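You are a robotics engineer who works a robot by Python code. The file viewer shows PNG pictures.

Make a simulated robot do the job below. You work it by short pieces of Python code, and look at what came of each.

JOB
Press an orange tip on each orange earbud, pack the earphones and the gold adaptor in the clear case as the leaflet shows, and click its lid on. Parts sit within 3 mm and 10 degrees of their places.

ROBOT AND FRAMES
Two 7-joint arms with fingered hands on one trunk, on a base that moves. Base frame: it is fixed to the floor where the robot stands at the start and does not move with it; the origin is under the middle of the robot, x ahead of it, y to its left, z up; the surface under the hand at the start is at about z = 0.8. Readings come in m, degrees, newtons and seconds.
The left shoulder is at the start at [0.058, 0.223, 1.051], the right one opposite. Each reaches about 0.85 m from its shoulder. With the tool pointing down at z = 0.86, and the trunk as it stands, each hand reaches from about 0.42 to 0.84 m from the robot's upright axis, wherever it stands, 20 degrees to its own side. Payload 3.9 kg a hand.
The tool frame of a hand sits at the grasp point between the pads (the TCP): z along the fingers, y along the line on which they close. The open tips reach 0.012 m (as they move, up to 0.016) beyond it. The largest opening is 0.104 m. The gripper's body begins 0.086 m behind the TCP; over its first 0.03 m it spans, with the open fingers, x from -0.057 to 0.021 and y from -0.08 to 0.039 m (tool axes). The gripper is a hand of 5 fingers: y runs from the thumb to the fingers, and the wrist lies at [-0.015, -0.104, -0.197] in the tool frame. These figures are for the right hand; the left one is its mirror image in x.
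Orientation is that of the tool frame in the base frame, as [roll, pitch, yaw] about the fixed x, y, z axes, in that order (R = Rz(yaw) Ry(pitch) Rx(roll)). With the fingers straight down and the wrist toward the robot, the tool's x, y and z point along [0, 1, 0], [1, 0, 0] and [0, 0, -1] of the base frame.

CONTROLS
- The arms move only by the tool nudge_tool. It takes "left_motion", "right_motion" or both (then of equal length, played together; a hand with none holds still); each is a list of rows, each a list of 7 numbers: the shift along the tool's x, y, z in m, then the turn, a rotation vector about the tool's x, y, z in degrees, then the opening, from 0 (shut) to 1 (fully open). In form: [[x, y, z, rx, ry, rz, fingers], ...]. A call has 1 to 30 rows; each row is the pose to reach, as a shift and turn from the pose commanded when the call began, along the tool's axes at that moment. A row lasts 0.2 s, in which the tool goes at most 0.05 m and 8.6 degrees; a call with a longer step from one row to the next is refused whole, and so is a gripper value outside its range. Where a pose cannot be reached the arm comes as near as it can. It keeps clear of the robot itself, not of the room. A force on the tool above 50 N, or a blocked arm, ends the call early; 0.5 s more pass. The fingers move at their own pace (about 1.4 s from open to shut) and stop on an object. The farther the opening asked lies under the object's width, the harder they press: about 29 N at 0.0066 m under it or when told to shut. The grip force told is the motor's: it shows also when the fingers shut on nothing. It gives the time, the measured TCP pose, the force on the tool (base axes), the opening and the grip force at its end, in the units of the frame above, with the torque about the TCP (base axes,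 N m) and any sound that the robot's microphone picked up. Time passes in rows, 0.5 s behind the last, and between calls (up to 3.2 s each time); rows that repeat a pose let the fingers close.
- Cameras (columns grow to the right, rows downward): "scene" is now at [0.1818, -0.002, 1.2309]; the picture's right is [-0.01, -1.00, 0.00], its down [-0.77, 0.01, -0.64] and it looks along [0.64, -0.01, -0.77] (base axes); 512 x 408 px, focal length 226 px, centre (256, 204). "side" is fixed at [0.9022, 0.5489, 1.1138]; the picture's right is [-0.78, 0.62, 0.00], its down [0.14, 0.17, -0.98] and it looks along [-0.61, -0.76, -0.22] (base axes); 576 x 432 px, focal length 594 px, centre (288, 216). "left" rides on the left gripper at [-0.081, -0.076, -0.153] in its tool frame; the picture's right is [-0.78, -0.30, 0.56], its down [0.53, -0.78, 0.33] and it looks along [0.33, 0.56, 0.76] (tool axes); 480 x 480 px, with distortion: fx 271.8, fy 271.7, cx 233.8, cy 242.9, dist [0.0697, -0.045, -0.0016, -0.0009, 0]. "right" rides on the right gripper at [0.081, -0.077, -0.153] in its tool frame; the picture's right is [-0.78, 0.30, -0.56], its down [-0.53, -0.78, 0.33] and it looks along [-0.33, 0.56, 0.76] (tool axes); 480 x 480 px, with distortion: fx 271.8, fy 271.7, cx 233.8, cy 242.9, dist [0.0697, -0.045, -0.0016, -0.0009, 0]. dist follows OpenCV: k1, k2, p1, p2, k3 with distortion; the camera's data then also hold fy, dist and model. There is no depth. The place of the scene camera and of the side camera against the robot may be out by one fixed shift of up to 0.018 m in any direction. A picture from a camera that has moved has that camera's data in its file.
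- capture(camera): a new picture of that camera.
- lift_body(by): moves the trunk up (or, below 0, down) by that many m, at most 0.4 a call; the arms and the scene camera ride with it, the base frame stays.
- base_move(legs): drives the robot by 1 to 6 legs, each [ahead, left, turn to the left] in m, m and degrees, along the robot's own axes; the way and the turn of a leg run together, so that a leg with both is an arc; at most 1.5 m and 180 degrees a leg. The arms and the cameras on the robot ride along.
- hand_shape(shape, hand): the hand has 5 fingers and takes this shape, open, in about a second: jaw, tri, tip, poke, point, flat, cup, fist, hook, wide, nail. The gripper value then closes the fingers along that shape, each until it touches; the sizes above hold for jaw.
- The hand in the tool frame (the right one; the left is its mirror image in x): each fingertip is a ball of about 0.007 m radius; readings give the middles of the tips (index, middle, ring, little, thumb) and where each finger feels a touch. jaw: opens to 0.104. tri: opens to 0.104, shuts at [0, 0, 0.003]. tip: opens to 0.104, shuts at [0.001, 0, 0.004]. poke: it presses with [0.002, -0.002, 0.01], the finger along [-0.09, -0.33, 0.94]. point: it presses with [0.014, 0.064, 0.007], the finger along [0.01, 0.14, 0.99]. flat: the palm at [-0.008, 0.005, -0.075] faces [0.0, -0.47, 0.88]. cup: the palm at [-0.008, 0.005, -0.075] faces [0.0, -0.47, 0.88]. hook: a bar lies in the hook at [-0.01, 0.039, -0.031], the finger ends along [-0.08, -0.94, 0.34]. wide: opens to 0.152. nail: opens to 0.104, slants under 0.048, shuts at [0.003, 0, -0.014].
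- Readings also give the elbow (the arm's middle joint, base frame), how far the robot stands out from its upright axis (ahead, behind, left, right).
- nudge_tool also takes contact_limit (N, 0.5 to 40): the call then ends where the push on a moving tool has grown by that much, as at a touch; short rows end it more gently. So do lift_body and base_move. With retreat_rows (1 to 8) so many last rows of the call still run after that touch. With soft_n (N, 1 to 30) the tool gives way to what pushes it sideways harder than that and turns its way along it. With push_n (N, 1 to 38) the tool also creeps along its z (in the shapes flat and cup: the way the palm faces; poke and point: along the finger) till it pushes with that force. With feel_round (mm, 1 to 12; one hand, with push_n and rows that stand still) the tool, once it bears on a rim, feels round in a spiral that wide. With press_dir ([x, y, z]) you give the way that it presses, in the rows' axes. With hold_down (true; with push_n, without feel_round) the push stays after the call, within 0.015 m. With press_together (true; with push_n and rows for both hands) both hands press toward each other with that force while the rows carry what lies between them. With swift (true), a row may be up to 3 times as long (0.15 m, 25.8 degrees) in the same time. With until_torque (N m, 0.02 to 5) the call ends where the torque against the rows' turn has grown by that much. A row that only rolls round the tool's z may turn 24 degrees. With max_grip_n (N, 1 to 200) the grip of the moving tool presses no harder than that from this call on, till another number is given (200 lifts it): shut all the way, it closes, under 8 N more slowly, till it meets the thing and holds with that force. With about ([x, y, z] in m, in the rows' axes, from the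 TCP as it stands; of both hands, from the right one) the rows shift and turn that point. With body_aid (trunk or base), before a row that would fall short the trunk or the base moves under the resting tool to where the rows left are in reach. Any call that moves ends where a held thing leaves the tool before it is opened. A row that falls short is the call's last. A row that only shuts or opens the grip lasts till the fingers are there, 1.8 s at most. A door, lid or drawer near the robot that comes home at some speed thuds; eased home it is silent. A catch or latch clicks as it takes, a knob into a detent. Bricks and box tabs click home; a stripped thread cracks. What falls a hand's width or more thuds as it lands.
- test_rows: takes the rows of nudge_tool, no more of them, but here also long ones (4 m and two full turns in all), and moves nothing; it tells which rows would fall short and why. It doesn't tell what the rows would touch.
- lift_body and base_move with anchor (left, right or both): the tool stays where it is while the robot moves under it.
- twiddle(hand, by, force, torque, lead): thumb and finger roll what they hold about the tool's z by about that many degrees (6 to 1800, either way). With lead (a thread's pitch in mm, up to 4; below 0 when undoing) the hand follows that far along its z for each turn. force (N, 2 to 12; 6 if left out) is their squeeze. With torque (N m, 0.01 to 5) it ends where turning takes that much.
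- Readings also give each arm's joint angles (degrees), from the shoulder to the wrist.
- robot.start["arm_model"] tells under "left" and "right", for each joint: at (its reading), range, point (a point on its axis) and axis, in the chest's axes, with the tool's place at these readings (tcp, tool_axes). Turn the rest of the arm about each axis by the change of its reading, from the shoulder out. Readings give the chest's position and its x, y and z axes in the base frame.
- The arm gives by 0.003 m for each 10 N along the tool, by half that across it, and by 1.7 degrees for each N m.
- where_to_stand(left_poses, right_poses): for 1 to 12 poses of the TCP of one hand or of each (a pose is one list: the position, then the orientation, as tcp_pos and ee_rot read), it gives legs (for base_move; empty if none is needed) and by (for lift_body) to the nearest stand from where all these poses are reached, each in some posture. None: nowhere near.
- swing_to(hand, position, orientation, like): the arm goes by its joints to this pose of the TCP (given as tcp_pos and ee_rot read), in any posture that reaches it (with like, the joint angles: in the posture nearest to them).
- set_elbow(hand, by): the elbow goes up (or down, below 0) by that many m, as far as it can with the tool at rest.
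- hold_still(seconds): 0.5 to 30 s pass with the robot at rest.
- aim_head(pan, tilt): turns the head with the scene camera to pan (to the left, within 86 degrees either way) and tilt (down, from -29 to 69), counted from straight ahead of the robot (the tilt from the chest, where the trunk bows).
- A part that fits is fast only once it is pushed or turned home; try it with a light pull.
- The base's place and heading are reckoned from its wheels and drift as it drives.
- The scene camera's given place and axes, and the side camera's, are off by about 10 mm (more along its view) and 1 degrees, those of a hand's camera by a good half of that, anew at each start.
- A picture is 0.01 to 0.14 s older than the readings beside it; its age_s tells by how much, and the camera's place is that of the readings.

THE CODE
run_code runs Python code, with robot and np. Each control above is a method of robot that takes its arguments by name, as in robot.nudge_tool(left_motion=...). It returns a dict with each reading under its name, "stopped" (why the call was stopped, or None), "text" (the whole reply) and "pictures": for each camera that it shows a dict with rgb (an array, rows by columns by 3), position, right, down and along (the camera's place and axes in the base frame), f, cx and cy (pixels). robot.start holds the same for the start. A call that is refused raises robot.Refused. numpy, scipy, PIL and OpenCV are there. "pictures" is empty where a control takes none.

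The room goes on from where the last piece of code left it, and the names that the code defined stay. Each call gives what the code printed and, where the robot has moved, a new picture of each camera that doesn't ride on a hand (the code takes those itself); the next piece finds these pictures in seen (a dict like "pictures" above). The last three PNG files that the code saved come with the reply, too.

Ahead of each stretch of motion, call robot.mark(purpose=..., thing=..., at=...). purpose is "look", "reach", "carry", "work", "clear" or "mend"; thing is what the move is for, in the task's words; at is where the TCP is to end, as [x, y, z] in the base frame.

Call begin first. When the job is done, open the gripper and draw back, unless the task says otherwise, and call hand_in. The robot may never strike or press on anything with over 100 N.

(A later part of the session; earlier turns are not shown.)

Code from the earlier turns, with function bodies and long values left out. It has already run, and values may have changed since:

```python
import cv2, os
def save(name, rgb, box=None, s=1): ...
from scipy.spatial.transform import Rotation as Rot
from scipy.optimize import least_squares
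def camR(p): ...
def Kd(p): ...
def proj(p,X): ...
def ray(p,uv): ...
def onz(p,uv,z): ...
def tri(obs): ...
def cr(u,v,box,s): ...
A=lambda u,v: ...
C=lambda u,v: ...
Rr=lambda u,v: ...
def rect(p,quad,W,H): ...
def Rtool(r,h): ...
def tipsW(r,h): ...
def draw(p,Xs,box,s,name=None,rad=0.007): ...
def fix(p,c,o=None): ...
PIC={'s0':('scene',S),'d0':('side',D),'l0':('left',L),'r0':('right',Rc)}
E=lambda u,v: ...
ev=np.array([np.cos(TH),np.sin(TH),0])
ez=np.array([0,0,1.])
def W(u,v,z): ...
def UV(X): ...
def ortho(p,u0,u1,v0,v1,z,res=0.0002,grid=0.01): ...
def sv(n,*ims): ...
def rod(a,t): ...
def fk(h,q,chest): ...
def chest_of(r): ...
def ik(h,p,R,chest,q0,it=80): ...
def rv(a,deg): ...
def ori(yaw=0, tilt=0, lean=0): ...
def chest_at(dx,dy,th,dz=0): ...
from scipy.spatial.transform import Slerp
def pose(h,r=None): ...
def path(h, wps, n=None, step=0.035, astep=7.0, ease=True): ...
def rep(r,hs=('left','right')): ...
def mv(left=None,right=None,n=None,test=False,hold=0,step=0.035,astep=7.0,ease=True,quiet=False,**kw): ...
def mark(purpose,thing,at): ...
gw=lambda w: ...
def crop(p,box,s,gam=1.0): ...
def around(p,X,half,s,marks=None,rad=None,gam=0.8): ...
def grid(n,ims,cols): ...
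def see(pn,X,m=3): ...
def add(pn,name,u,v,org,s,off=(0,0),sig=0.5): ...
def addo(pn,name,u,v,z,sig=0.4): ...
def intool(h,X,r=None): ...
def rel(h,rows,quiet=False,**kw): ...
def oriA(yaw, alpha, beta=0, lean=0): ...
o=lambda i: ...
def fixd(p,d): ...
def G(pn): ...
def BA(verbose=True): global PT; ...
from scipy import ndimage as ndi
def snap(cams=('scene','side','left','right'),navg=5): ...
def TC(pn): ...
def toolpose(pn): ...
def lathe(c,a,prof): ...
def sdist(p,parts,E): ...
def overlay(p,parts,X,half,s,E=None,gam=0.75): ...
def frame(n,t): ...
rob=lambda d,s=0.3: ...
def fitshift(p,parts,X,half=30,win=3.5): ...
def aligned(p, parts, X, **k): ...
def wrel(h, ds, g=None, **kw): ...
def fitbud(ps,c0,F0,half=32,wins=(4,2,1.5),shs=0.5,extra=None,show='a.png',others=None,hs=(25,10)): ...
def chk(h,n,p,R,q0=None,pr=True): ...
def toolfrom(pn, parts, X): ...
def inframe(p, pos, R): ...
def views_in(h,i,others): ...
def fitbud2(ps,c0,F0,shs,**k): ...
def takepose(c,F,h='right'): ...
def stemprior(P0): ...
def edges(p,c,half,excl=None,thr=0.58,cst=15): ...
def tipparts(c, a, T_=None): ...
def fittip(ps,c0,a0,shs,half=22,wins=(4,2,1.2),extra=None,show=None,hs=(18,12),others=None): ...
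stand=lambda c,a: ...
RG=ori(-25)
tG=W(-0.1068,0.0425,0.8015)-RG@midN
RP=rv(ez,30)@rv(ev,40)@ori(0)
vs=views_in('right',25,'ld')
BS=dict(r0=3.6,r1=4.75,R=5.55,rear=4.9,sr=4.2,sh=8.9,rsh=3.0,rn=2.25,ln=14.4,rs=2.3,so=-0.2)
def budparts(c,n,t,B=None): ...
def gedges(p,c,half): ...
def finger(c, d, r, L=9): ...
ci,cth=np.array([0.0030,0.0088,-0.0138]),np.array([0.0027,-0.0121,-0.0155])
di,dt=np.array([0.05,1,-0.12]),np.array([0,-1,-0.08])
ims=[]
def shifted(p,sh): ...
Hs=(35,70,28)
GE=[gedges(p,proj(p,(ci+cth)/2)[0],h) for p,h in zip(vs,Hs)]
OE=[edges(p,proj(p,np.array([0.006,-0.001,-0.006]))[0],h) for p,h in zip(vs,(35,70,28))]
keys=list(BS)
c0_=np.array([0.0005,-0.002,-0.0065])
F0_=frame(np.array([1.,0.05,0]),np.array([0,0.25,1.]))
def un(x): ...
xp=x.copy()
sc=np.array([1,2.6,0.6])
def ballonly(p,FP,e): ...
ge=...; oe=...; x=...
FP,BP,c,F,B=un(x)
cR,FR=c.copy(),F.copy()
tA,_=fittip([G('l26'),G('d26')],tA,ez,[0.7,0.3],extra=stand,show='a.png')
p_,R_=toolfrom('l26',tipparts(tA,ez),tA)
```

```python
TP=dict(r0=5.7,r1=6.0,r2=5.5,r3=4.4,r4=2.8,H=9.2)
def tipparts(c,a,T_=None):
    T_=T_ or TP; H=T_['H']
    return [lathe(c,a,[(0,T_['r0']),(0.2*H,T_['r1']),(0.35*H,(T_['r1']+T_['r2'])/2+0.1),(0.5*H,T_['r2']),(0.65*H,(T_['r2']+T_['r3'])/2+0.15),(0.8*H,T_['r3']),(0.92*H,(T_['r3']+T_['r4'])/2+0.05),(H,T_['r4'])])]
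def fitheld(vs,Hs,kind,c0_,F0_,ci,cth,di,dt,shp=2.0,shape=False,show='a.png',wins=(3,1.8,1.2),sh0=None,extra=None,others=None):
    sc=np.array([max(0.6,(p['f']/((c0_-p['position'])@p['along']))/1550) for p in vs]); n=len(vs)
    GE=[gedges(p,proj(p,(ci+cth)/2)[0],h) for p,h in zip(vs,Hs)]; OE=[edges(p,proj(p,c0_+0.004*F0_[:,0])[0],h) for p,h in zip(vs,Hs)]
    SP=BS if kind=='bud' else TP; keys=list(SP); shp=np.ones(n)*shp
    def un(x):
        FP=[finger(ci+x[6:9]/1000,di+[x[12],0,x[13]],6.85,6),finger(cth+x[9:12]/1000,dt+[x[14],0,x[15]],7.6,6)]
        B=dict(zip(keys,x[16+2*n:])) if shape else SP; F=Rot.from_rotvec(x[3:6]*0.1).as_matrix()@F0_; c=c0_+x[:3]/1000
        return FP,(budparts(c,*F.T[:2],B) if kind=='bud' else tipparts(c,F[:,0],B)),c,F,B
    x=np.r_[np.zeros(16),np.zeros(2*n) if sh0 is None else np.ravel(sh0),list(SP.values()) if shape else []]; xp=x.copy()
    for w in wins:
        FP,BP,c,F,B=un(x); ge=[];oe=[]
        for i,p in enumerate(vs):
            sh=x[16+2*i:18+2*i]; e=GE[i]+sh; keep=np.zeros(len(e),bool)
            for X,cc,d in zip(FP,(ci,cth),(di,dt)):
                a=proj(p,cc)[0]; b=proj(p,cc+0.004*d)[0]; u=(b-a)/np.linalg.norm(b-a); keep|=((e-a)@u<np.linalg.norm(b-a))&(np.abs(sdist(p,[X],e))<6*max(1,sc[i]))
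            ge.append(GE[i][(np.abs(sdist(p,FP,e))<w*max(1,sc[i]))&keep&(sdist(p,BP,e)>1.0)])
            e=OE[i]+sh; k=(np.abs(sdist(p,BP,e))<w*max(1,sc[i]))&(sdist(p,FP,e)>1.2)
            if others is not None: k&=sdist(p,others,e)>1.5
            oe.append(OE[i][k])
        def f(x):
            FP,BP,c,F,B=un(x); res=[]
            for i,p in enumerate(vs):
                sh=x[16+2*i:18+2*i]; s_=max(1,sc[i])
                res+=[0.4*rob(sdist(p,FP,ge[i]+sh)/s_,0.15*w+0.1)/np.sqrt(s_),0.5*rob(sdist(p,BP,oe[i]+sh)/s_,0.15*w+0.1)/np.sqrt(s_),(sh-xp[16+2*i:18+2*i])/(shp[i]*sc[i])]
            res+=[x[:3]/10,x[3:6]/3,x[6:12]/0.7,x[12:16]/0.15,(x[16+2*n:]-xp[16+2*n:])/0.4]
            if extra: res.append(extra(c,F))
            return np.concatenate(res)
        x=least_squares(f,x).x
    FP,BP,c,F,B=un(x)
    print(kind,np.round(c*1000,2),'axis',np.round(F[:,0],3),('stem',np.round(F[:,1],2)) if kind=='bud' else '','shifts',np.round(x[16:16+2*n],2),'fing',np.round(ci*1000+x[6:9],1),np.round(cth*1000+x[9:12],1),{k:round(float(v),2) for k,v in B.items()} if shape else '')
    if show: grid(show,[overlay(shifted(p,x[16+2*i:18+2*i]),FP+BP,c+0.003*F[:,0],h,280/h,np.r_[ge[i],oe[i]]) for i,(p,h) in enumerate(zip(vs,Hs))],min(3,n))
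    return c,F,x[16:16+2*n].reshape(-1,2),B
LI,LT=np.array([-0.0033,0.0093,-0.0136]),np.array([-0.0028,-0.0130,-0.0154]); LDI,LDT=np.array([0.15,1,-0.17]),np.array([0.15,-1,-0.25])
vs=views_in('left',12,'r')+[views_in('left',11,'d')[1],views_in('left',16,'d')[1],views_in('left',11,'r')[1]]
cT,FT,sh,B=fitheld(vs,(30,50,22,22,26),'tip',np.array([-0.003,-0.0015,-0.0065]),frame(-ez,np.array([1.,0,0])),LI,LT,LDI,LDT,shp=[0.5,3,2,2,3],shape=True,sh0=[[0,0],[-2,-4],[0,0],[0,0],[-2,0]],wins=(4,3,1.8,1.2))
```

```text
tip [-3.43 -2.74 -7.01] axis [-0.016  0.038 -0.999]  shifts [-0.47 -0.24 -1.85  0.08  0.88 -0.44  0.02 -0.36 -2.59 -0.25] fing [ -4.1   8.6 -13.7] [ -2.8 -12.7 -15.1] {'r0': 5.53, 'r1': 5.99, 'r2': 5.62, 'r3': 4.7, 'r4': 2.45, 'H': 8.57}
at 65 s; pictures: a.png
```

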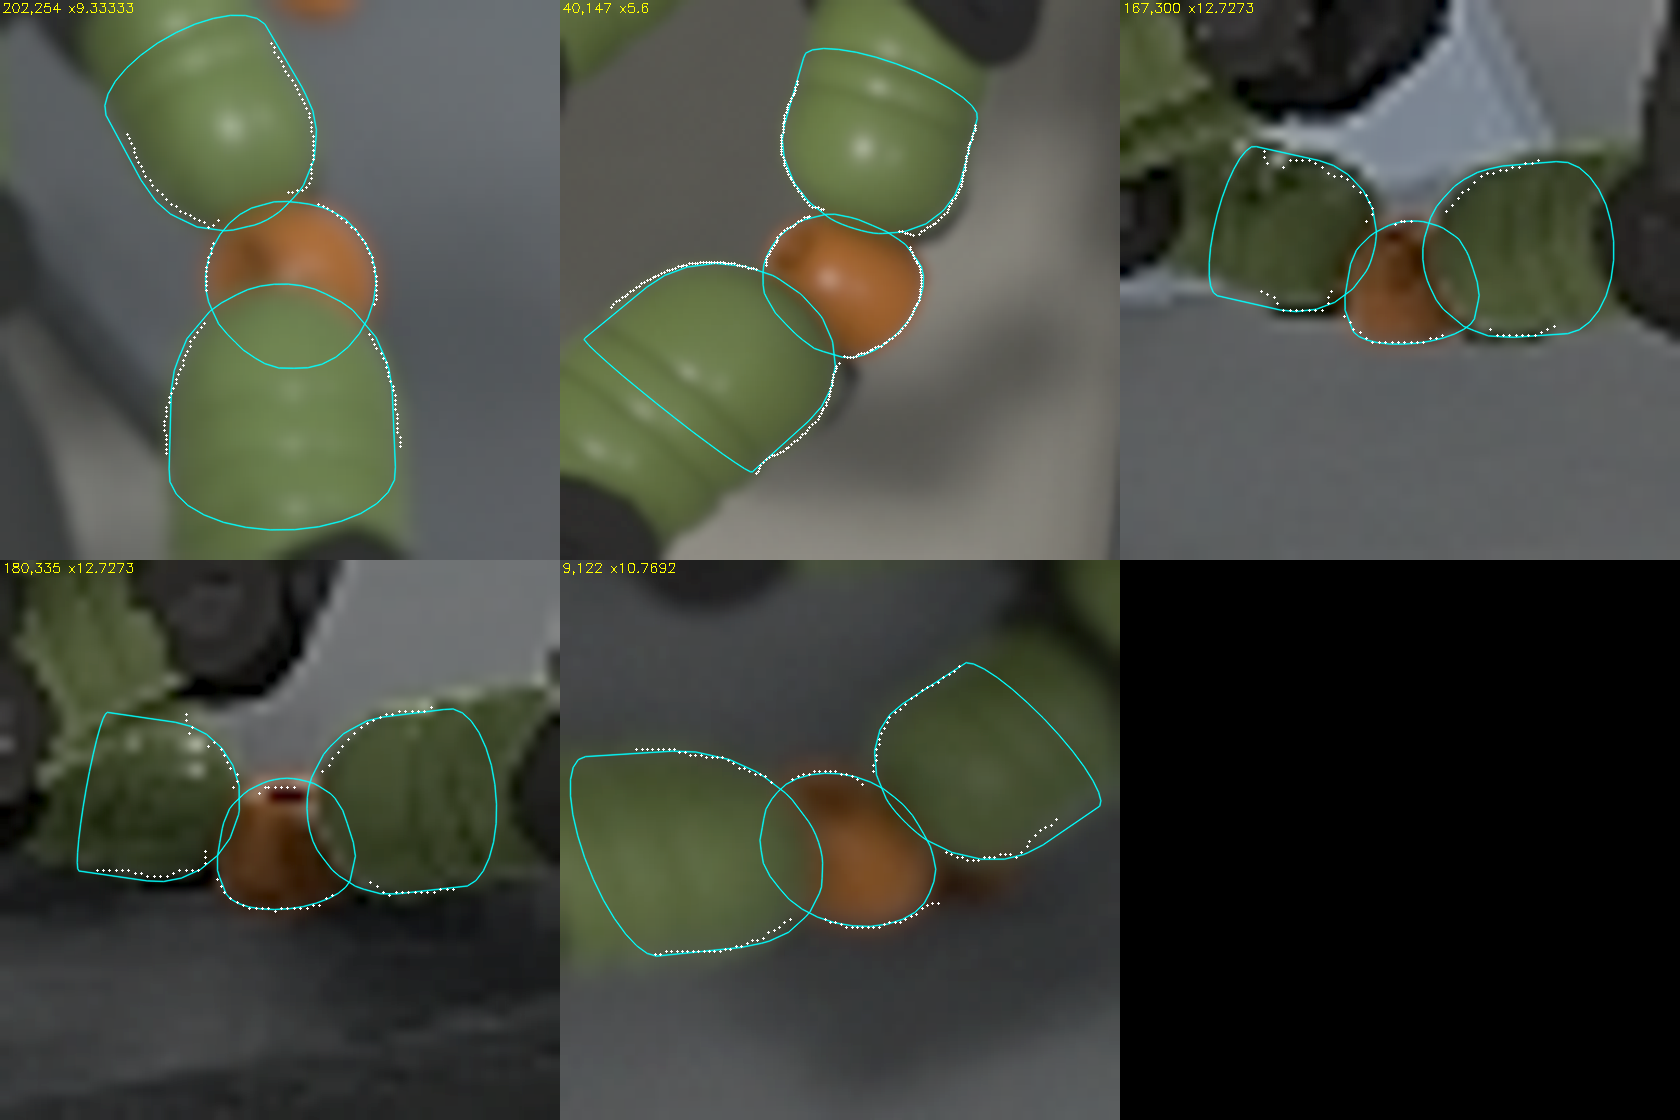

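```python
TP.update({k:float(v) for k,v in B.items()}); TP['H']=8.8
mark('reach','orange tip',tG)
g=gw(0.022); dx,dy=0.0011,-0.0003
r=rel('left',[[dx,dy,z,0,0,0,g] for z in [0.006,0.011,0.014,0.016,0.017,0.018,0.019,0.020,0.021,0.022]],contact_limit=2.2)
Q=snap()
ct,_=fittip([TC('l27')],np.array([-0.003,-0.002,-0.0066]),-ez,[0.01],extra=lambda c,a:np.r_[(c[2]+0.0066)/0.0001,a[:2]/0.005],show='a.png',hs=(30,9)); print(ct*1000)
```

```text
stopped: stopped in row 8 (left hand): the force on the tool changed by as much as was asked; the commanded pose now lies on the row's line, as far along as the tool got | clock 67.3 | {'left_touch': [[-0.0055, 0.0141, -0.0068], None, None, None, None], 'right_touch': [[0.0005, 0.0044, -0.0083], None, None, None, [0.0008, -0.0064, -0.0077]], "left joints allow a turn about the tool's z of": [80.0, -70.0], 'stopped in row 8 (left hand)': "the force on the tool changed by as much as was asked; the commanded pose now lies on the row's line, as far along as the tool got"}
left uvz [-108.668    44.5656  800.2   ] rot [179.8, 0.2, 44.0] F [0.5, -1.3, 0.8] T [0.0, -0.02, 0.0] w 0.0224 gf 0.0 idx [-0.002, 0.0192, -0.0147] th [-0.0031, -0.0182, -0.015] q [73.9, 20.9, -60.7, 85.4, 58.1, -69.0, 9.0]
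snap 27
shift [0. 0.]
[-3.3193 -1.3046 -6.6061]
at 67 s; pictures: scene, side, a.png
```

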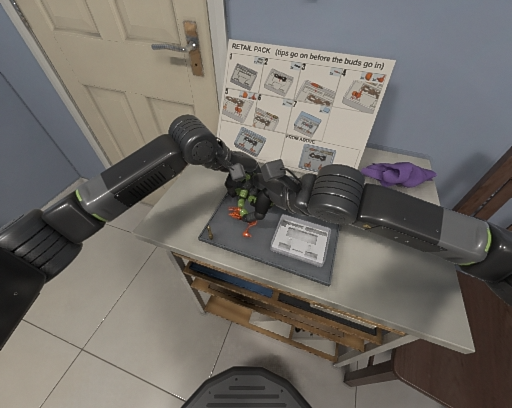

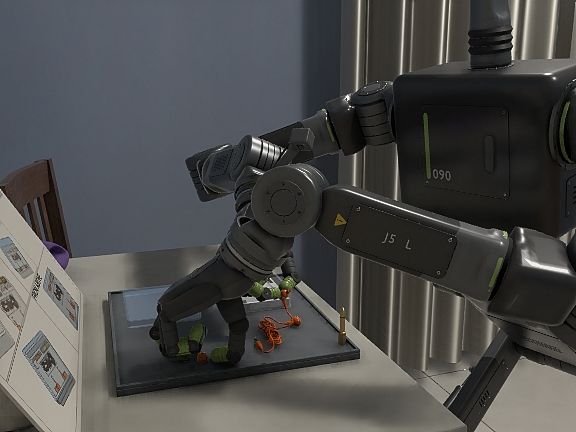

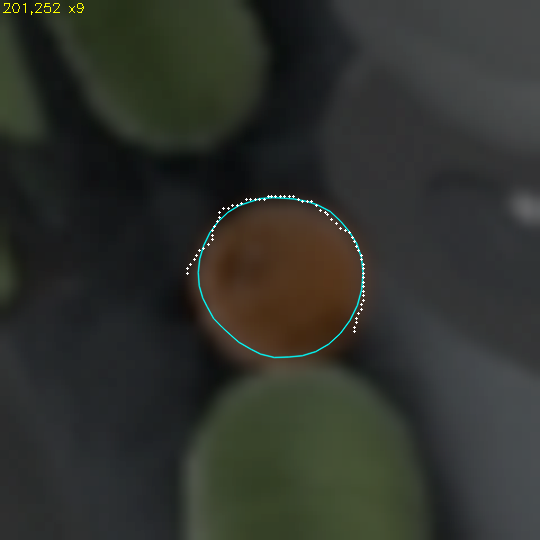

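```python
r=rel('left',[[0,0,0,0,0,0,0.0]]*2,max_grip_n=6,push_n=3)
mark('carry','orange tip',pose('left')[0]+[0,0,0.02])
r=rel('left',[[0,0,-z,0,0,0,0.0] for z in [0.005,0.012,0.020]])
Q=snap()
def chain(pts,n=4):
    out=[]
    for a,b in zip(pts,pts[1:]): out+=[np.array(a)+(np.array(b)-np.array(a))*t for t in np.linspace(0,1,n,endpoint=False)]
    return out+[np.array(pts[-1],float)]
def handmodel(h,w=7):
    o=(w-7)/2; G_={}
    G_['index']=chain([(3,9+o,-14,7),(2,24+o,-15,8),(3,44+o*0.6,-30,9.5),(6,32,-80,11)])
    G_['thumb']=chain([(2.5,-12.5-o,-15.5,8),(1,-31-o,-17,10),(1,-43-o*0.7,-50,12),(5,-50,-85,18)])
    G_['curl']=chain([(-11,38,-33,9),(-11,5,-32,9)])+chain([(-28,38,-34,9),(-28,0,-36,9)])+chain([(-46,32,-45,9),(-40,-5,-50,9)])+chain([(-46,32,-45,9),(-45,28,-85,11)])+chain([(-28,38,-34,9),(-28,30,-85,11)])
    G_['palm']=[np.array((x,y,z,17.)) for x in(-41,-17,7) for y,z in((22,-92),(-5,-105),(-35,-118),(-62,-130))]+chain([(-15,-75,-160,38),(-15,-104,-197,48),(-15,-140,-232,50)])
    G_['cam']=chain([(84,-82,-160,24),(40,-100,-190,8)])
    out={}
    for k,v in G_.items():
        v=np.array(v,float)/1000
        if h=='left': v[:,0]*=-1
        out[k]=v
    return out
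def placed(h,p,R,w=7): return {k:np.c_[p+v[:,:3]@R.T,v[:,3]] for k,v in handmodel(h,w).items()}
def gap(a,b): return (np.linalg.norm(a[:,None,:3]-b[None,:,:3],axis=2)-a[:,None,3]-b[None,:,3]).min()*1000
ADP=np.array([[*W(-0.118,-0.124,z),0.005 if z<0.826 else 0.0033] for z in np.arange(0.81,0.8535,0.003)])
def clear(Lp=None,Rp=None,lim=15):
    H={}
    if Lp: H['L']=placed('left',*Lp)
    if Rp: H['R']=placed('right',*Rp)
    out=[]
    for n,M in H.items():
        for k,v in M.items():
            out+=[(n+k+'-adaptor',gap(v,ADP)),(n+k+'-tray',((v[:,2]-v[:,3]).min()-0.8081)*1000)]
    if len(H)==2: out+=[('L'+a+'-R'+b,gap(u,v)) for a,u in H['L'].items() for b,v in H['R'].items()]
    return [(a,round(b)) for a,b in out if b<lim]
cTin=np.array([-0.0034,-0.0025,-0.0068])
cP=W(-0.068,-0.048,0.865); pP=cP-RP@cR; n=RP@FR[:,0]
def Bpose(c,n,RA_,phi,s,h='left'):
    y=-RA_[:,2]*np.cos(np.radians(phi))+RA_[:,1]*np.sin(np.radians(phi)); y=y-n*(y@n); y/=np.linalg.norm(y); z=-n
    R=np.array([np.cross(y,z),y,z]).T
    return c+n*s-R@(cTin*([1,1,1] if h=='left' else [-1,1,1])),R
for phi in (-20,0,15,30):
    print(phi,clear(Bpose(cP,n,RP,phi,0.009),(pP,RP)),chk('left','',*Bpose(cP,n,RP,phi,0.009),pr=False))
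grid('a.png',[around(Q[c],pose('left')[0]+pose('left')[1]@cTin,h,s,gam=0.6) for c,h,s in [('left',30,8),('side',30,8)]]+[crop(PIC['r28'][1],(205,268,275,338),7,0.7)],3)
```

```text
stopped: None | clock 69.3 | {'left_mean force': [0.56, 0.34, 2.75], 'left_touch': [[-0.0038, 0.0062, -0.0082], None, None, None, [-0.0019, -0.0068, -0.0101]], 'right_mean force': [-0.08, 0.25, -0.02], 'right_touch': [[0.0013, 0.0037, -0.0079], None, None, None, [0.0023, -0.0074, -0.0087]], "left joints allow a turn about the tool's z of": [80.0, -60.0]}
left uvz [-108.9279   45.5364  801.    ] rot [179.8, 0.2, 44.2] F [0.1, 0.7, 3.7] T [-0.06, 0.0, -0.01] w 0.0056 gf 6.2 idx [-0.0039, 0.0093, -0.0134] th [-0.003, -0.013, -0.0139] q [73.9, 20.8, -60.7, 85.3, 58.1, -68.9, 9.0]
stopped: None | clock 70.3 | {'left_touch': [[-0.0029, 0.0027, -0.0084], None, None, None, [-0.001, -0.0062, -0.0093]], 'right_touch': [[0.0006, 0.0031, -0.0079], None, None, None, [0.0009, -0.007, -0.0086]], "left joints allow a turn about the tool's z of": [80.0, -150.0]}
left uvz [-108.6555   44.2496  819.5   ] rot [179.8, 0.1, 44.2] F [0.7, 0.4, 0.0] T [0.06, -0.02, 0.01] w 0.005 gf 5.6 idx [-0.0033, 0.0087, -0.0129] th [-0.003, -0.013, -0.0139] q [75.5, 20.8, -59.9, 86.0, 59.1, -71.0, 9.5]
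snap 28
-20 [('Lindex-Rindex', 7), ('Lindex-Rthumb', 2), ('Lthumb-Rindex', 8), ('Lthumb-Rthumb', 12)] l [ 45  21 -25  93 108 -70 -76] e0.000 m44 wrist [0.5  0.22 0.93] elb [0.25 0.34 0.81]
0 [('Lindex-Rindex', 5), ('Lindex-Rthumb', 4), ('Lindex-Rcurl', 13), ('Lthumb-Rindex', 10), ('Lthumb-Rthumb', 11)] l [ 39  24 -25 101 102 -56 -56] e0.000 m43 wrist [0.47 0.22 0.92] elb [0.22 0.35 0.8 ]
15 [('Lindex-Rindex', 3), ('Lindex-Rthumb', 6), ('Lindex-Rcurl', 13), ('Lthumb-Rindex', 11), ('Lthumb-Rthumb', 10)] l [ 38  30 -30 107  96 -42 -37] e0.000 m37 wrist [0.44 0.22 0.91] elb [0.21 0.38 0.81]
30 [('Lindex-Rindex', 2), ('Lindex-Rthumb', 8), ('Lindex-Rcurl', 13), ('Lthumb-Rindex', 12), ('Lthumb-Rthumb', 9)] l [ 42  38 -41 112  81 -29  -6] e0.000 m31 wrist [0.42 0.21 0.92] elb [0.21 0.42 0.83]
at 70 s; pictures: scene, side, a.png
```

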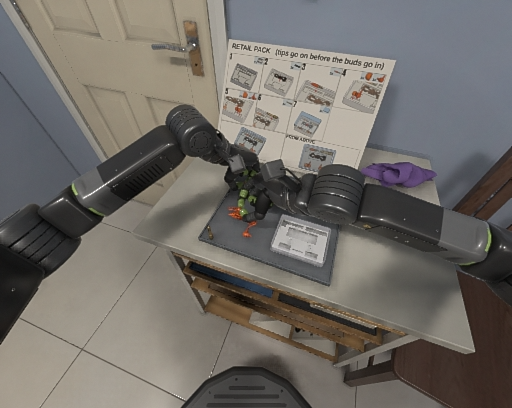

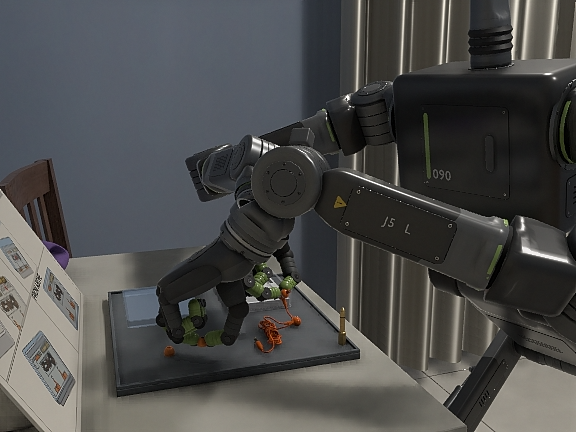

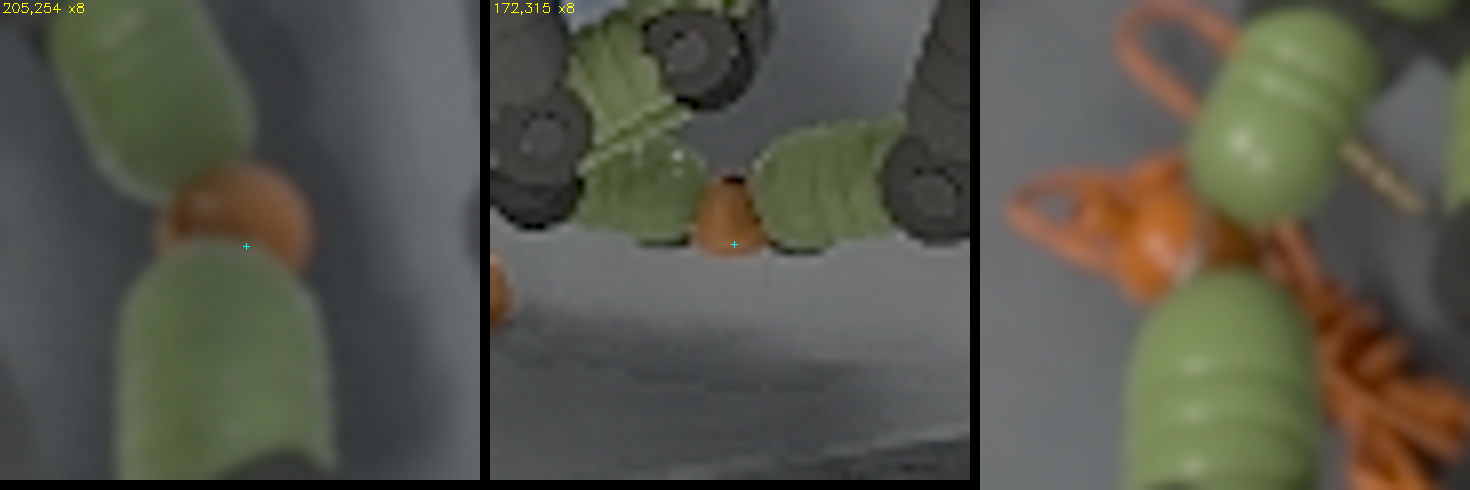

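```python
def poses(h,wps,n):
    p0,R_=pose(h)
    if not wps: return [(p0,R_)]*n
    return [(p0+R_@np.array(x[:3]),R_@Rot.from_rotvec(np.radians(x[3:6])).as_matrix()) for x in path(h,wps,n)]
def pathclear(Lw,Rw,n=14,lim=12):
    best={}
    for i,(a,b) in enumerate(zip(poses('left',Lw,n),poses('right',Rw,n))):
        for k,v in clear(a,b,lim):
            if v<best.get(k,(99,))[0]: best[k]=(v,i)
    print('clearance',best)
def half(Ra,Rb,t=0.5): return Slerp([0,1],Rot.from_matrix([Ra,Rb]))(t).as_matrix()
pS,RS_=Bpose(cP,n,RP,8,0.030)
Lw=[(W(-0.135,0.0,0.865),half(RG,RS_,0.55),0),(pS+0.02*n+0.005*ev,RS_,0),(pS,RS_,0)]
Rw=[(pP,RP,0)]
pathclear(Lw,Rw); t=mv(Lw,Rw,test=True)
```

```text
clearance {}
11 every row is in reach
left fingertips at the last pose, as now bent (base frame): [[0.489, 0.023, 0.898], [0.492, 0.067, 0.918], [0.506, 0.078, 0.918], [0.516, 0.085, 0.919], [0.484, 0.038, 0.882]]
right fingertips at the last pose, as now bent (base frame): [[0.502, 0.004, 0.87], [0.496, -0.036, 0.897], [0.498, -0.054, 0.892], [0.498, -0.066, 0.889], [0.481, -0.002, 0.871]]
at 70 s; pictures: scene, side
```

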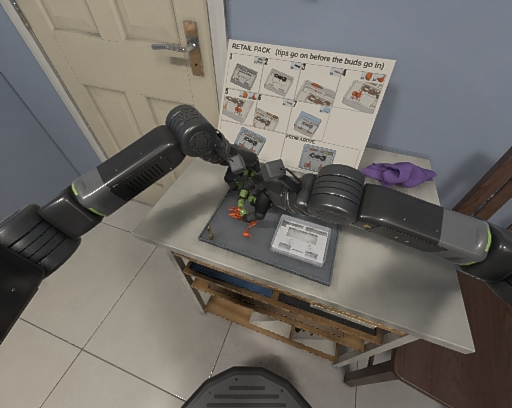

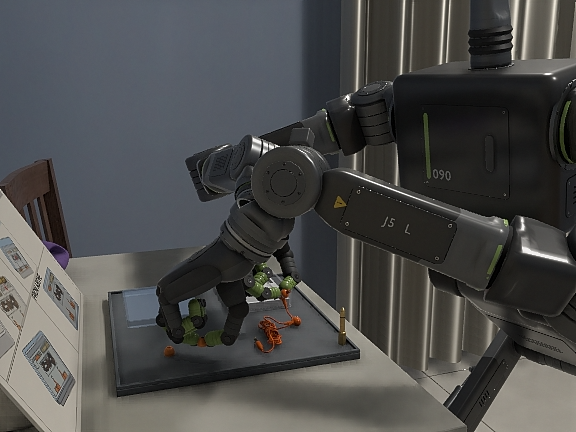

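```python
mark('carry','orange tip',pS)
r=mv(Lw,Rw,n=13)
Q=snap(navg=8)
mid=cP+0.02*n
grid('a.png',[around(Q[c],mid,h,s,marks=[cP+0.0142*n,cP+0.03*n],gam=0.6) for c,h,s in [('left',50,6),('right',50,6),('side',50,6),('scene',30,10)]],2)
```

```text
stopped: None | clock 73.4 | {'left_touch': [[-0.0026, 0.0031, -0.0088], None, None, None, [-0.0011, -0.007, -0.0091]], 'right_touch': [[0.0003, 0.0042, -0.008], None, None, None, [0.0014, -0.0068, -0.0083]], "left joints allow a turn about the tool's z of": [160.0, -20.0], "right joints allow a turn about the tool's z of": [310.0, -30.0]}
left uvz [-85.3752 -53.8546 881.6   ] rot [130.9, 5.7, 15.7] F [-0.3, -0.2, 0.2] T [0.01, 0.01, 0.02] w 0.005 gf 6.1 idx [-0.003, 0.0077, -0.0131] th [-0.003, -0.013, -0.0139] q [42.2, 35.2, -32.7, 106.2, 106.7, -43.5, -46.0]
right uvz [-72.4515 -50.1471 858.2   ] rot [-180.0, -40.1, 99.4] F [0.0, 0.0, -0.6] T [0.0, -0.02, 0.0] w 0.0037 gf 13.7 idx [0.004, 0.0084, -0.0131] th [0.0022, -0.0121, -0.0148] q [74.3, 40.6, -69.4, 117.0, -127.0, 53.1, -98.9]
snap 29
at 73 s; pictures: scene, side, a.png
```

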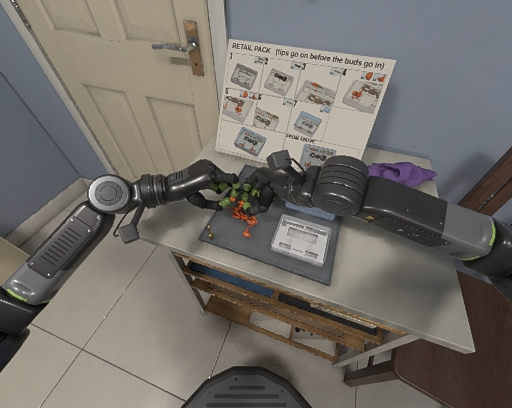

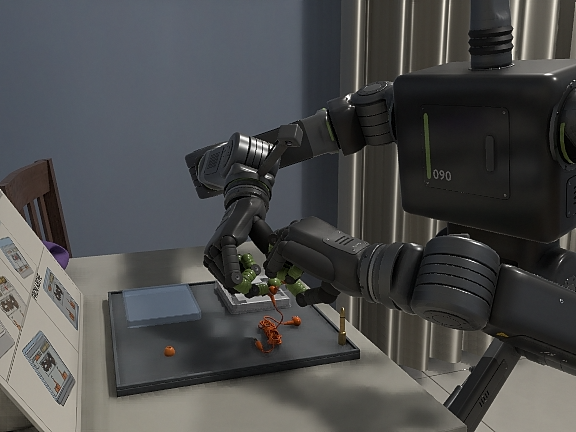

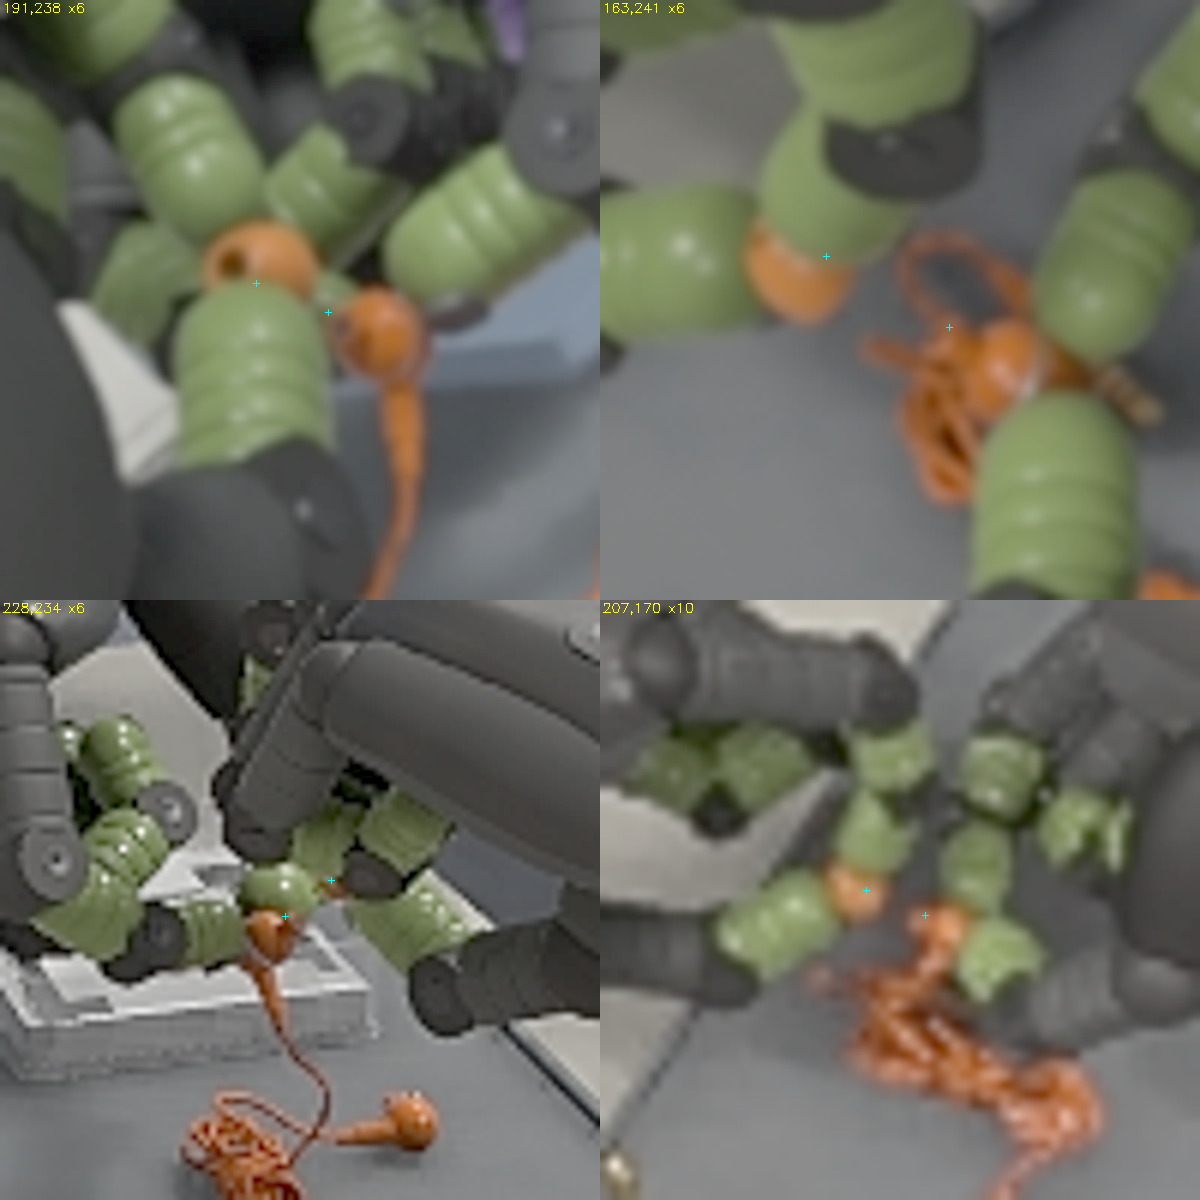

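```python
HAND={'left':dict(i=np.array([-0.0038,0.0085,-0.0135]),t=np.array([-0.0028,-0.0128,-0.0149]),di=LDI,dt=LDT),
      'right':dict(i=np.array([0.0029,0.0089,-0.0137]),t=np.array([0.0024,-0.0120,-0.0150]),di=np.array([-0.15,1,-0.17]),dt=np.array([-0.15,-1,-0.25]))}
OWN={'left':np.array([-0.47,-0.24]),'right':np.array([0.13,-1.64])}
def joint(i,hB,hA,tip0,bud0,cams='lrsd',x0=None,wins=(4,2.5,1.5,1.1),show='a.png',noorange=(),budsd=(0.35,1.5),tipsd=(0.5,3),Hs=None):
    # everything in the tool frame of hB (holds the tip); tip0=(c,a) in hB; bud0=(c,F) in hA
    pB,RB_=toolpose(hB[0]+str(i)); pA,RA_=toolpose(hA[0]+str(i)); t0=(pA-pB)@RB_; Rr0=RB_.T@RA_
    base={}
    for c in cams:
        if c==hB[0]: base[c]=shifted(TC(c+str(i)),OWN[hB])
        elif c==hA[0]: base[c]=shifted(TC(c+str(i)),OWN[hA])
        else: base[c]=inframe(G(c+str(i)),pB,RB_)
    n=len(cams)
    def un(x):
        t=t0+x[:3]/1000; R=Rr0
        fb=[finger(HAND[hB]['i']+x[15:18]/1000,HAND[hB]['di'],6.8,5),finger(HAND[hB]['t']+x[18:21]/1000,HAND[hB]['dt'],7.6,5)]
        fa=[t+X@R.T for X in (finger(HAND[hA]['i']+x[21:24]/1000,HAND[hA]['di'],6.8,5),finger(HAND[hA]['t']+x[24:27]/1000,HAND[hA]['dt'],7.6,5))]
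        ct=tip0[0]+x[3:6]/1000; at=Rot.from_rotvec(np.radians(x[6:9])).as_matrix()@tip0[1]
        cbA=bud0[0]+x[9:12]/1000; FA=Rot.from_rotvec(np.radians(x[12:15])).as_matrix()@bud0[1]
        cb=t+R@cbA; F=R@FA
        vs={}
        for k,c in enumerate(cams):
            p=base[c]
            if c==hA[0]: p=dict(p,position=t+R@p['position'],right=R@p['right'],down=R@p['down'],along=R@p['along'])
            vs[c]=shifted(p,x[27+2*k:29+2*k])
        return vs,fb+fa,tipparts(ct,at),budparts(cb,*F.T[:2]),(ct,at,cb,F,cbA,FA)
    x=np.zeros(27+2*n) if x0 is None else x0.copy()
    vs,FP,TPp,BP,o=un(x); mid=(o[0]+o[2])/2; Hs=Hs or {'l':50,'r':50,'s':26,'d':32}
    GE={c:gedges(vs[c],proj(vs[c],mid)[0],Hs[c]) for c in cams}; OE={c:edges(vs[c],proj(vs[c],mid)[0],Hs[c]) for c in cams}
    cen=lambda X:X[:7*28].mean(0)
    for w in wins:
        vs,FP,TPp,BP,o=un(x); sel={}
        for c in cams:
            p=vs[c]; ww=w*(1 if c in 'lr' else 0.6); e=GE[c]; dd=np.array([sdist(p,[X],e) for X in FP]); j=np.abs(dd).argmin(0); k=np.abs(dd).min(0)<ww
            for m,X in enumerate(FP):
                a=proj(p,X[6*28:7*28].mean(0))[0]; b=proj(p,X[7*28:].mean(0))[0]; L_=np.linalg.norm(b-a); k&=(j!=m)|((e-a)@(b-a)/L_<L_)
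            k&=(sdist(p,TPp+BP,e)>1.0)&(np.sort(dd,0)[0]>-ww)
            e2=OE[c]; d2=np.array([sdist(p,TPp,e2),sdist(p,BP,e2)]); j2=np.abs(d2).argmin(0); k2=(np.abs(d2).min(0)<ww)&(sdist(p,FP,e2)>1.0)
            if c in noorange: k2&=j2==0
            sel[c]=([e[k&(j==m)] for m in range(4)],[e2[k2&(j2==m)] for m in range(2)])
        def f(x):
            vs,FP,TPp,BP,o=un(x); res=[]
            for k,c in enumerate(cams):
                p=vs[c]; wt=1 if c in 'lr' else 0.7
                for X,e in zip(FP,sel[c][0]):
                    if len(e): res.append(0.3*wt*rob(sdist(p,[X],e),0.15*w+0.1))
                for X,e in zip((TPp,BP),sel[c][1]):
                    if len(e): res.append(0.5*wt*rob(sdist(p,X,e),0.15*w+0.1))
                res.append(x[27+2*k:29+2*k]/(0.4 if c in 'lr' else 2.0))
            res+=[x[:3]/2.5,x[3:6]/tipsd[0],x[6:9]/tipsd[1],x[9:12]/budsd[0],x[12:15]/budsd[1],x[15:27]/0.4]
            return np.concatenate(res)
        x=least_squares(f,x,max_nfev=12).x
    vs,FP,TPp,BP,o=un(x); ct,at,cb,F,cbA,FA=o
    noz=cb+F[:,0]*BS['ln']/1000
    print('dt',np.round(x[:3],2),'tip',np.round(ct*1000,2),np.round(at,3),'| nozzle end',np.round(noz*1000,2),'n',np.round(F[:,0],3),'| nozzle-tip',np.round((noz-ct)*1000,2),'| bud in hand',np.round(cbA*1000,1),np.round(FA[:,0],3),'shifts',np.round(x[27:],1))
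    if show: grid(show,[overlay(vs[c],FP+TPp+BP,(ct+cb)/2,Hs[c]*4//5,375/Hs[c],np.vstack(sel[c][0]+sel[c][1]),gam=0.65) for c in cams],2)
    return x,o,vs
tip0=(np.array([-0.0036,-0.0022,-0.0069]),np.array([0,0.02,-1.0])); tip0[1][:]/=np.linalg.norm(tip0[1])
xj,oj,vj=joint(29,'left','right',tip0,(cR,FR),noorange='rs')
```

```text
dt [-0.76 -2.38 -0.53] tip [-4.23 -2.06 -6.25] [-0.075  0.025 -0.997] | nozzle end [-2.94 -3.48  8.07] n [-0.    -0.024 -1.   ] | nozzle-tip [ 1.28 -1.42 14.32] | bud in hand [ 1.6 -1.3 -7.4] [ 1.    -0.018  0.012] shifts [-0.4  0.3 -0.2  0.2 -1.   0.1  0.7  0.4]
at 73 s; pictures: a.png
```

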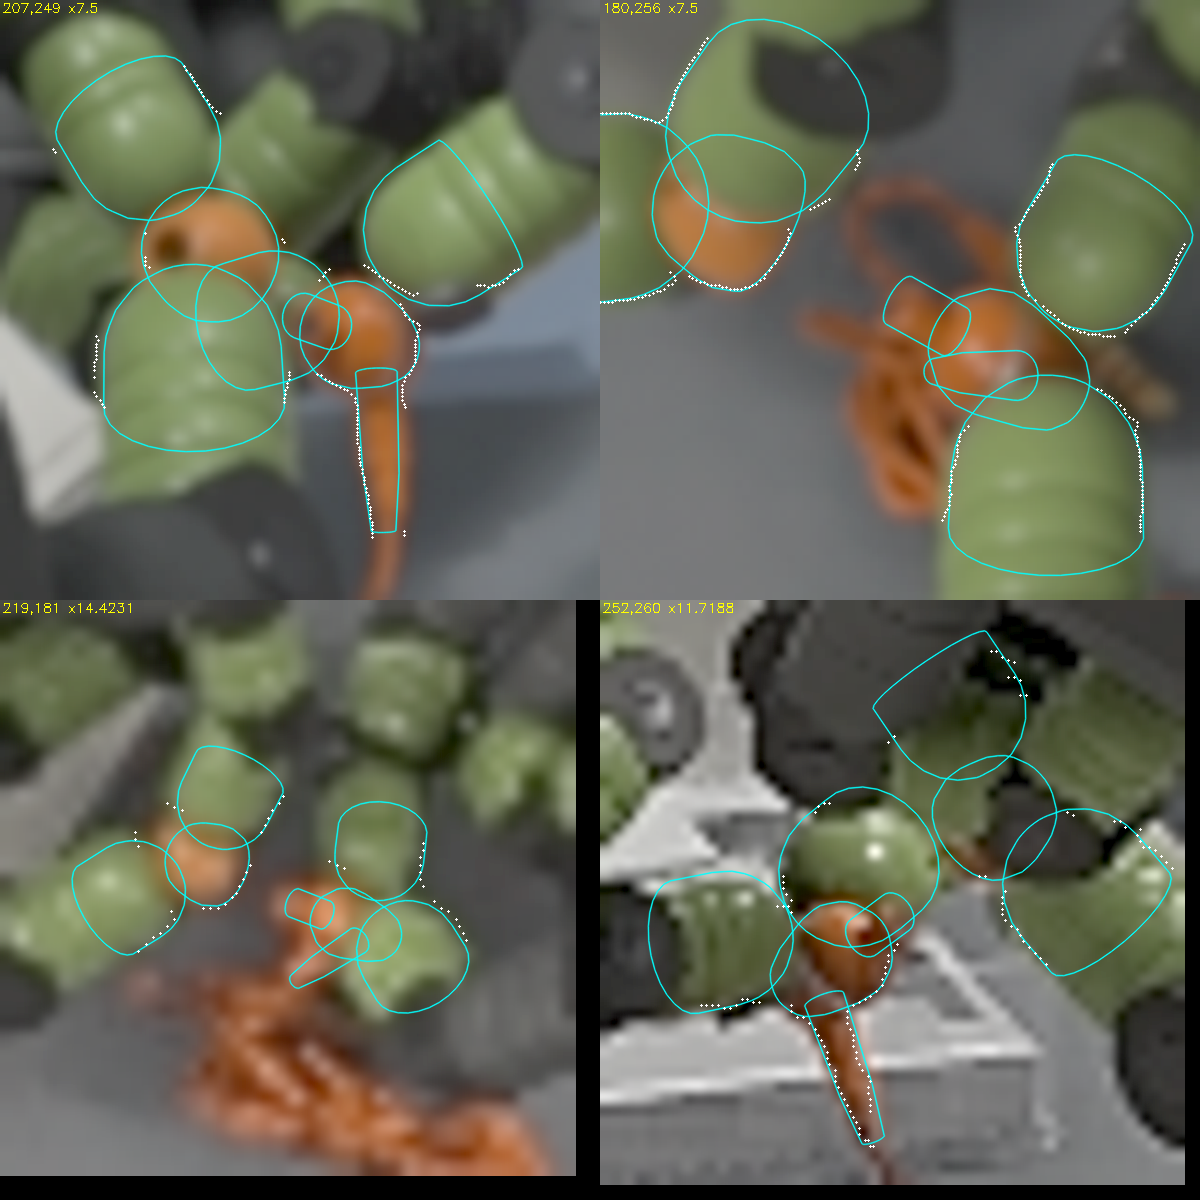

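```python
def sharp(p,box,s,gam=0.7,amt=1.2):
    im=p['rgb'][box[1]:box[3],box[0]:box[2]].astype(np.float32); im=im+amt*(im-cv2.GaussianBlur(im,(0,0),1.3))
    im=cv2.resize(np.clip(im,0,255),None,fx=s,fy=s,interpolation=cv2.INTER_LANCZOS4); im=(255*(np.clip(im,0,255)/255)**gam).astype(np.uint8)
    cv2.putText(im,'%d,%d x%g'%(box[0],box[1],s),(2,12),0,0.45,(255,255,0),1); return im
grid('a.png',[sharp(PIC['l29'][1],(220,268,270,318),14),sharp(PIC['r29'][1],(184,268,244,318),14),sharp(PIC['d29'][1],(262,272,292,302),20,amt=0),sharp(PIC['s29'][1],(226,192,250,216),25,amt=0.3)],2)
```

```text
at 73 s; pictures: a.png
```

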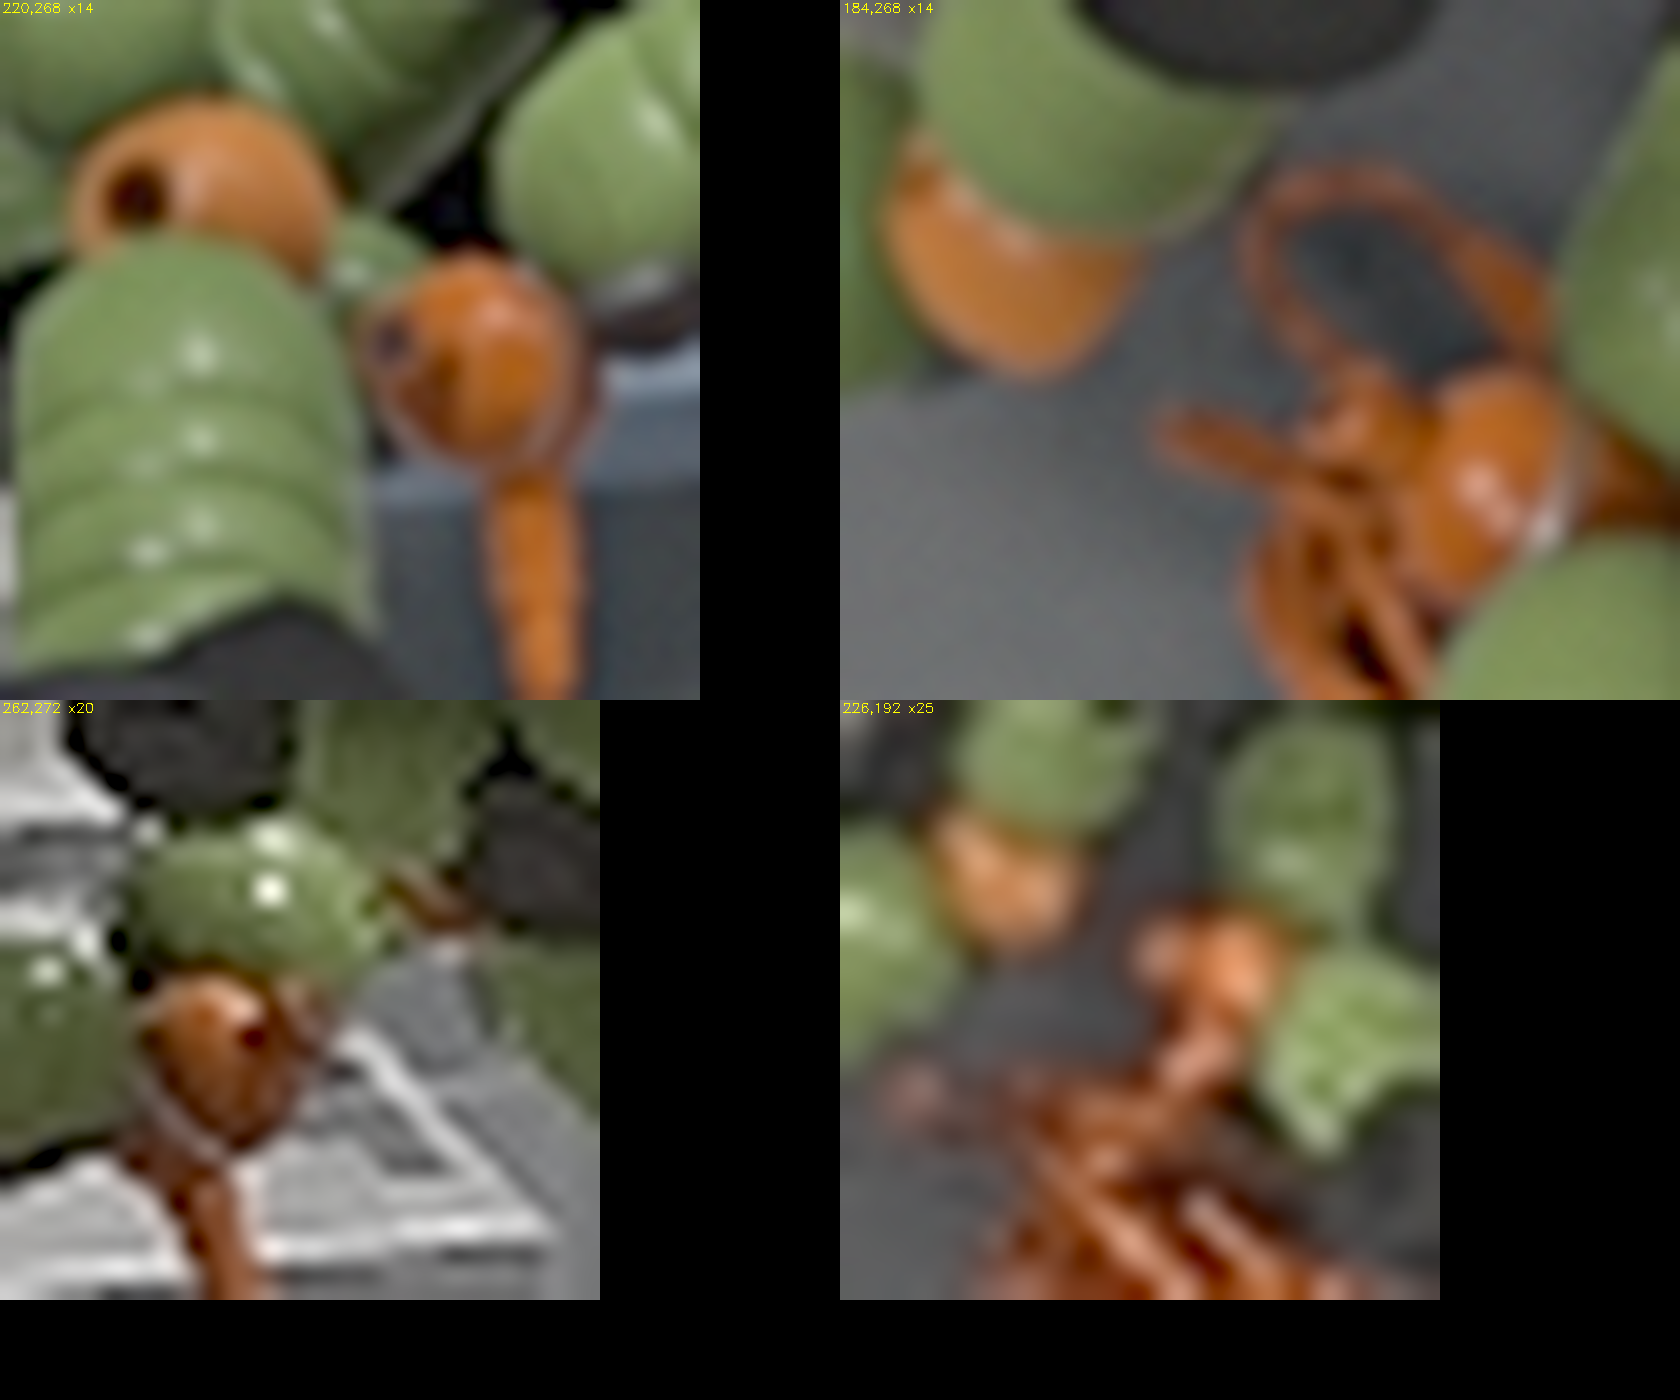

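```python
ct,at,cb,F,cbA,FA=oj
pk={'l':cr(392,338,(220,268),14),'r':cr(495,420,(184,268),14),'d':cr(305,310,(262,272),20),'s':cr(310,255,(226,192),25)}
for c in pk: print(c,np.round(np.array(pk[c])-proj(vj[c],cb+F[:,0]*0.0142)[0],2))
for cs in ('lr','lrd','lrds'):
    X,e=tri([(vj[c],pk[c]) for c in cs]); print(cs,X*1000,(X-ct)*1000,e)
print('tip hole',np.array(cr(138,195,(220,268),14))-proj(vj['l'],ct+at*0.0088)[0])
cT,FT,sh,_=fitheld([vj['l'],vj['r'],vj['s'],views_in('left',28,'d')[1]],(30,36,16,22),'tip',ct,frame(at,np.array([1.,0,0])),HAND['left']['i'],HAND['left']['t'],LDI,LDT,shp=[0.3,0.5,1,2])
```

```text
l [0.75 1.03]
r [-0.53  1.94]
d [-0.04  0.82]
s [-0.99  0.2 ]
lr [-3.3914 -4.4548  8.4589] [ 0.8339 -2.3948 14.7126] [array([ 0.5, -0. ]), array([-0. , -0.5])]
lrd [-3.1871 -4.3636  8.73  ] [ 1.0383 -2.3036 14.9836] [array([0.4, 0.1]), array([ 0.5, -0.7]), array([ 0.3, -0. ])]
lrds [-2.9164 -4.6672  8.009 ] [ 1.309  -2.6072 14.2627] [array([-0.3,  0.4]), array([-0.6, -1.4]), array([ 0.6, -0. ]), array([0.6, 0.2])]
tip hole [-0.6057  1.7531]
tip [-4.17 -2.2  -6.39] axis [-0.157  0.029 -0.987]  shifts [-0.17  0.02  0.03  0.36  0.18  0.01  0.45 -1.39] fing [ -4.2   8.2 -13.3] [ -3.2 -12.4 -14.8]
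at 73 s; pictures: a.png
```

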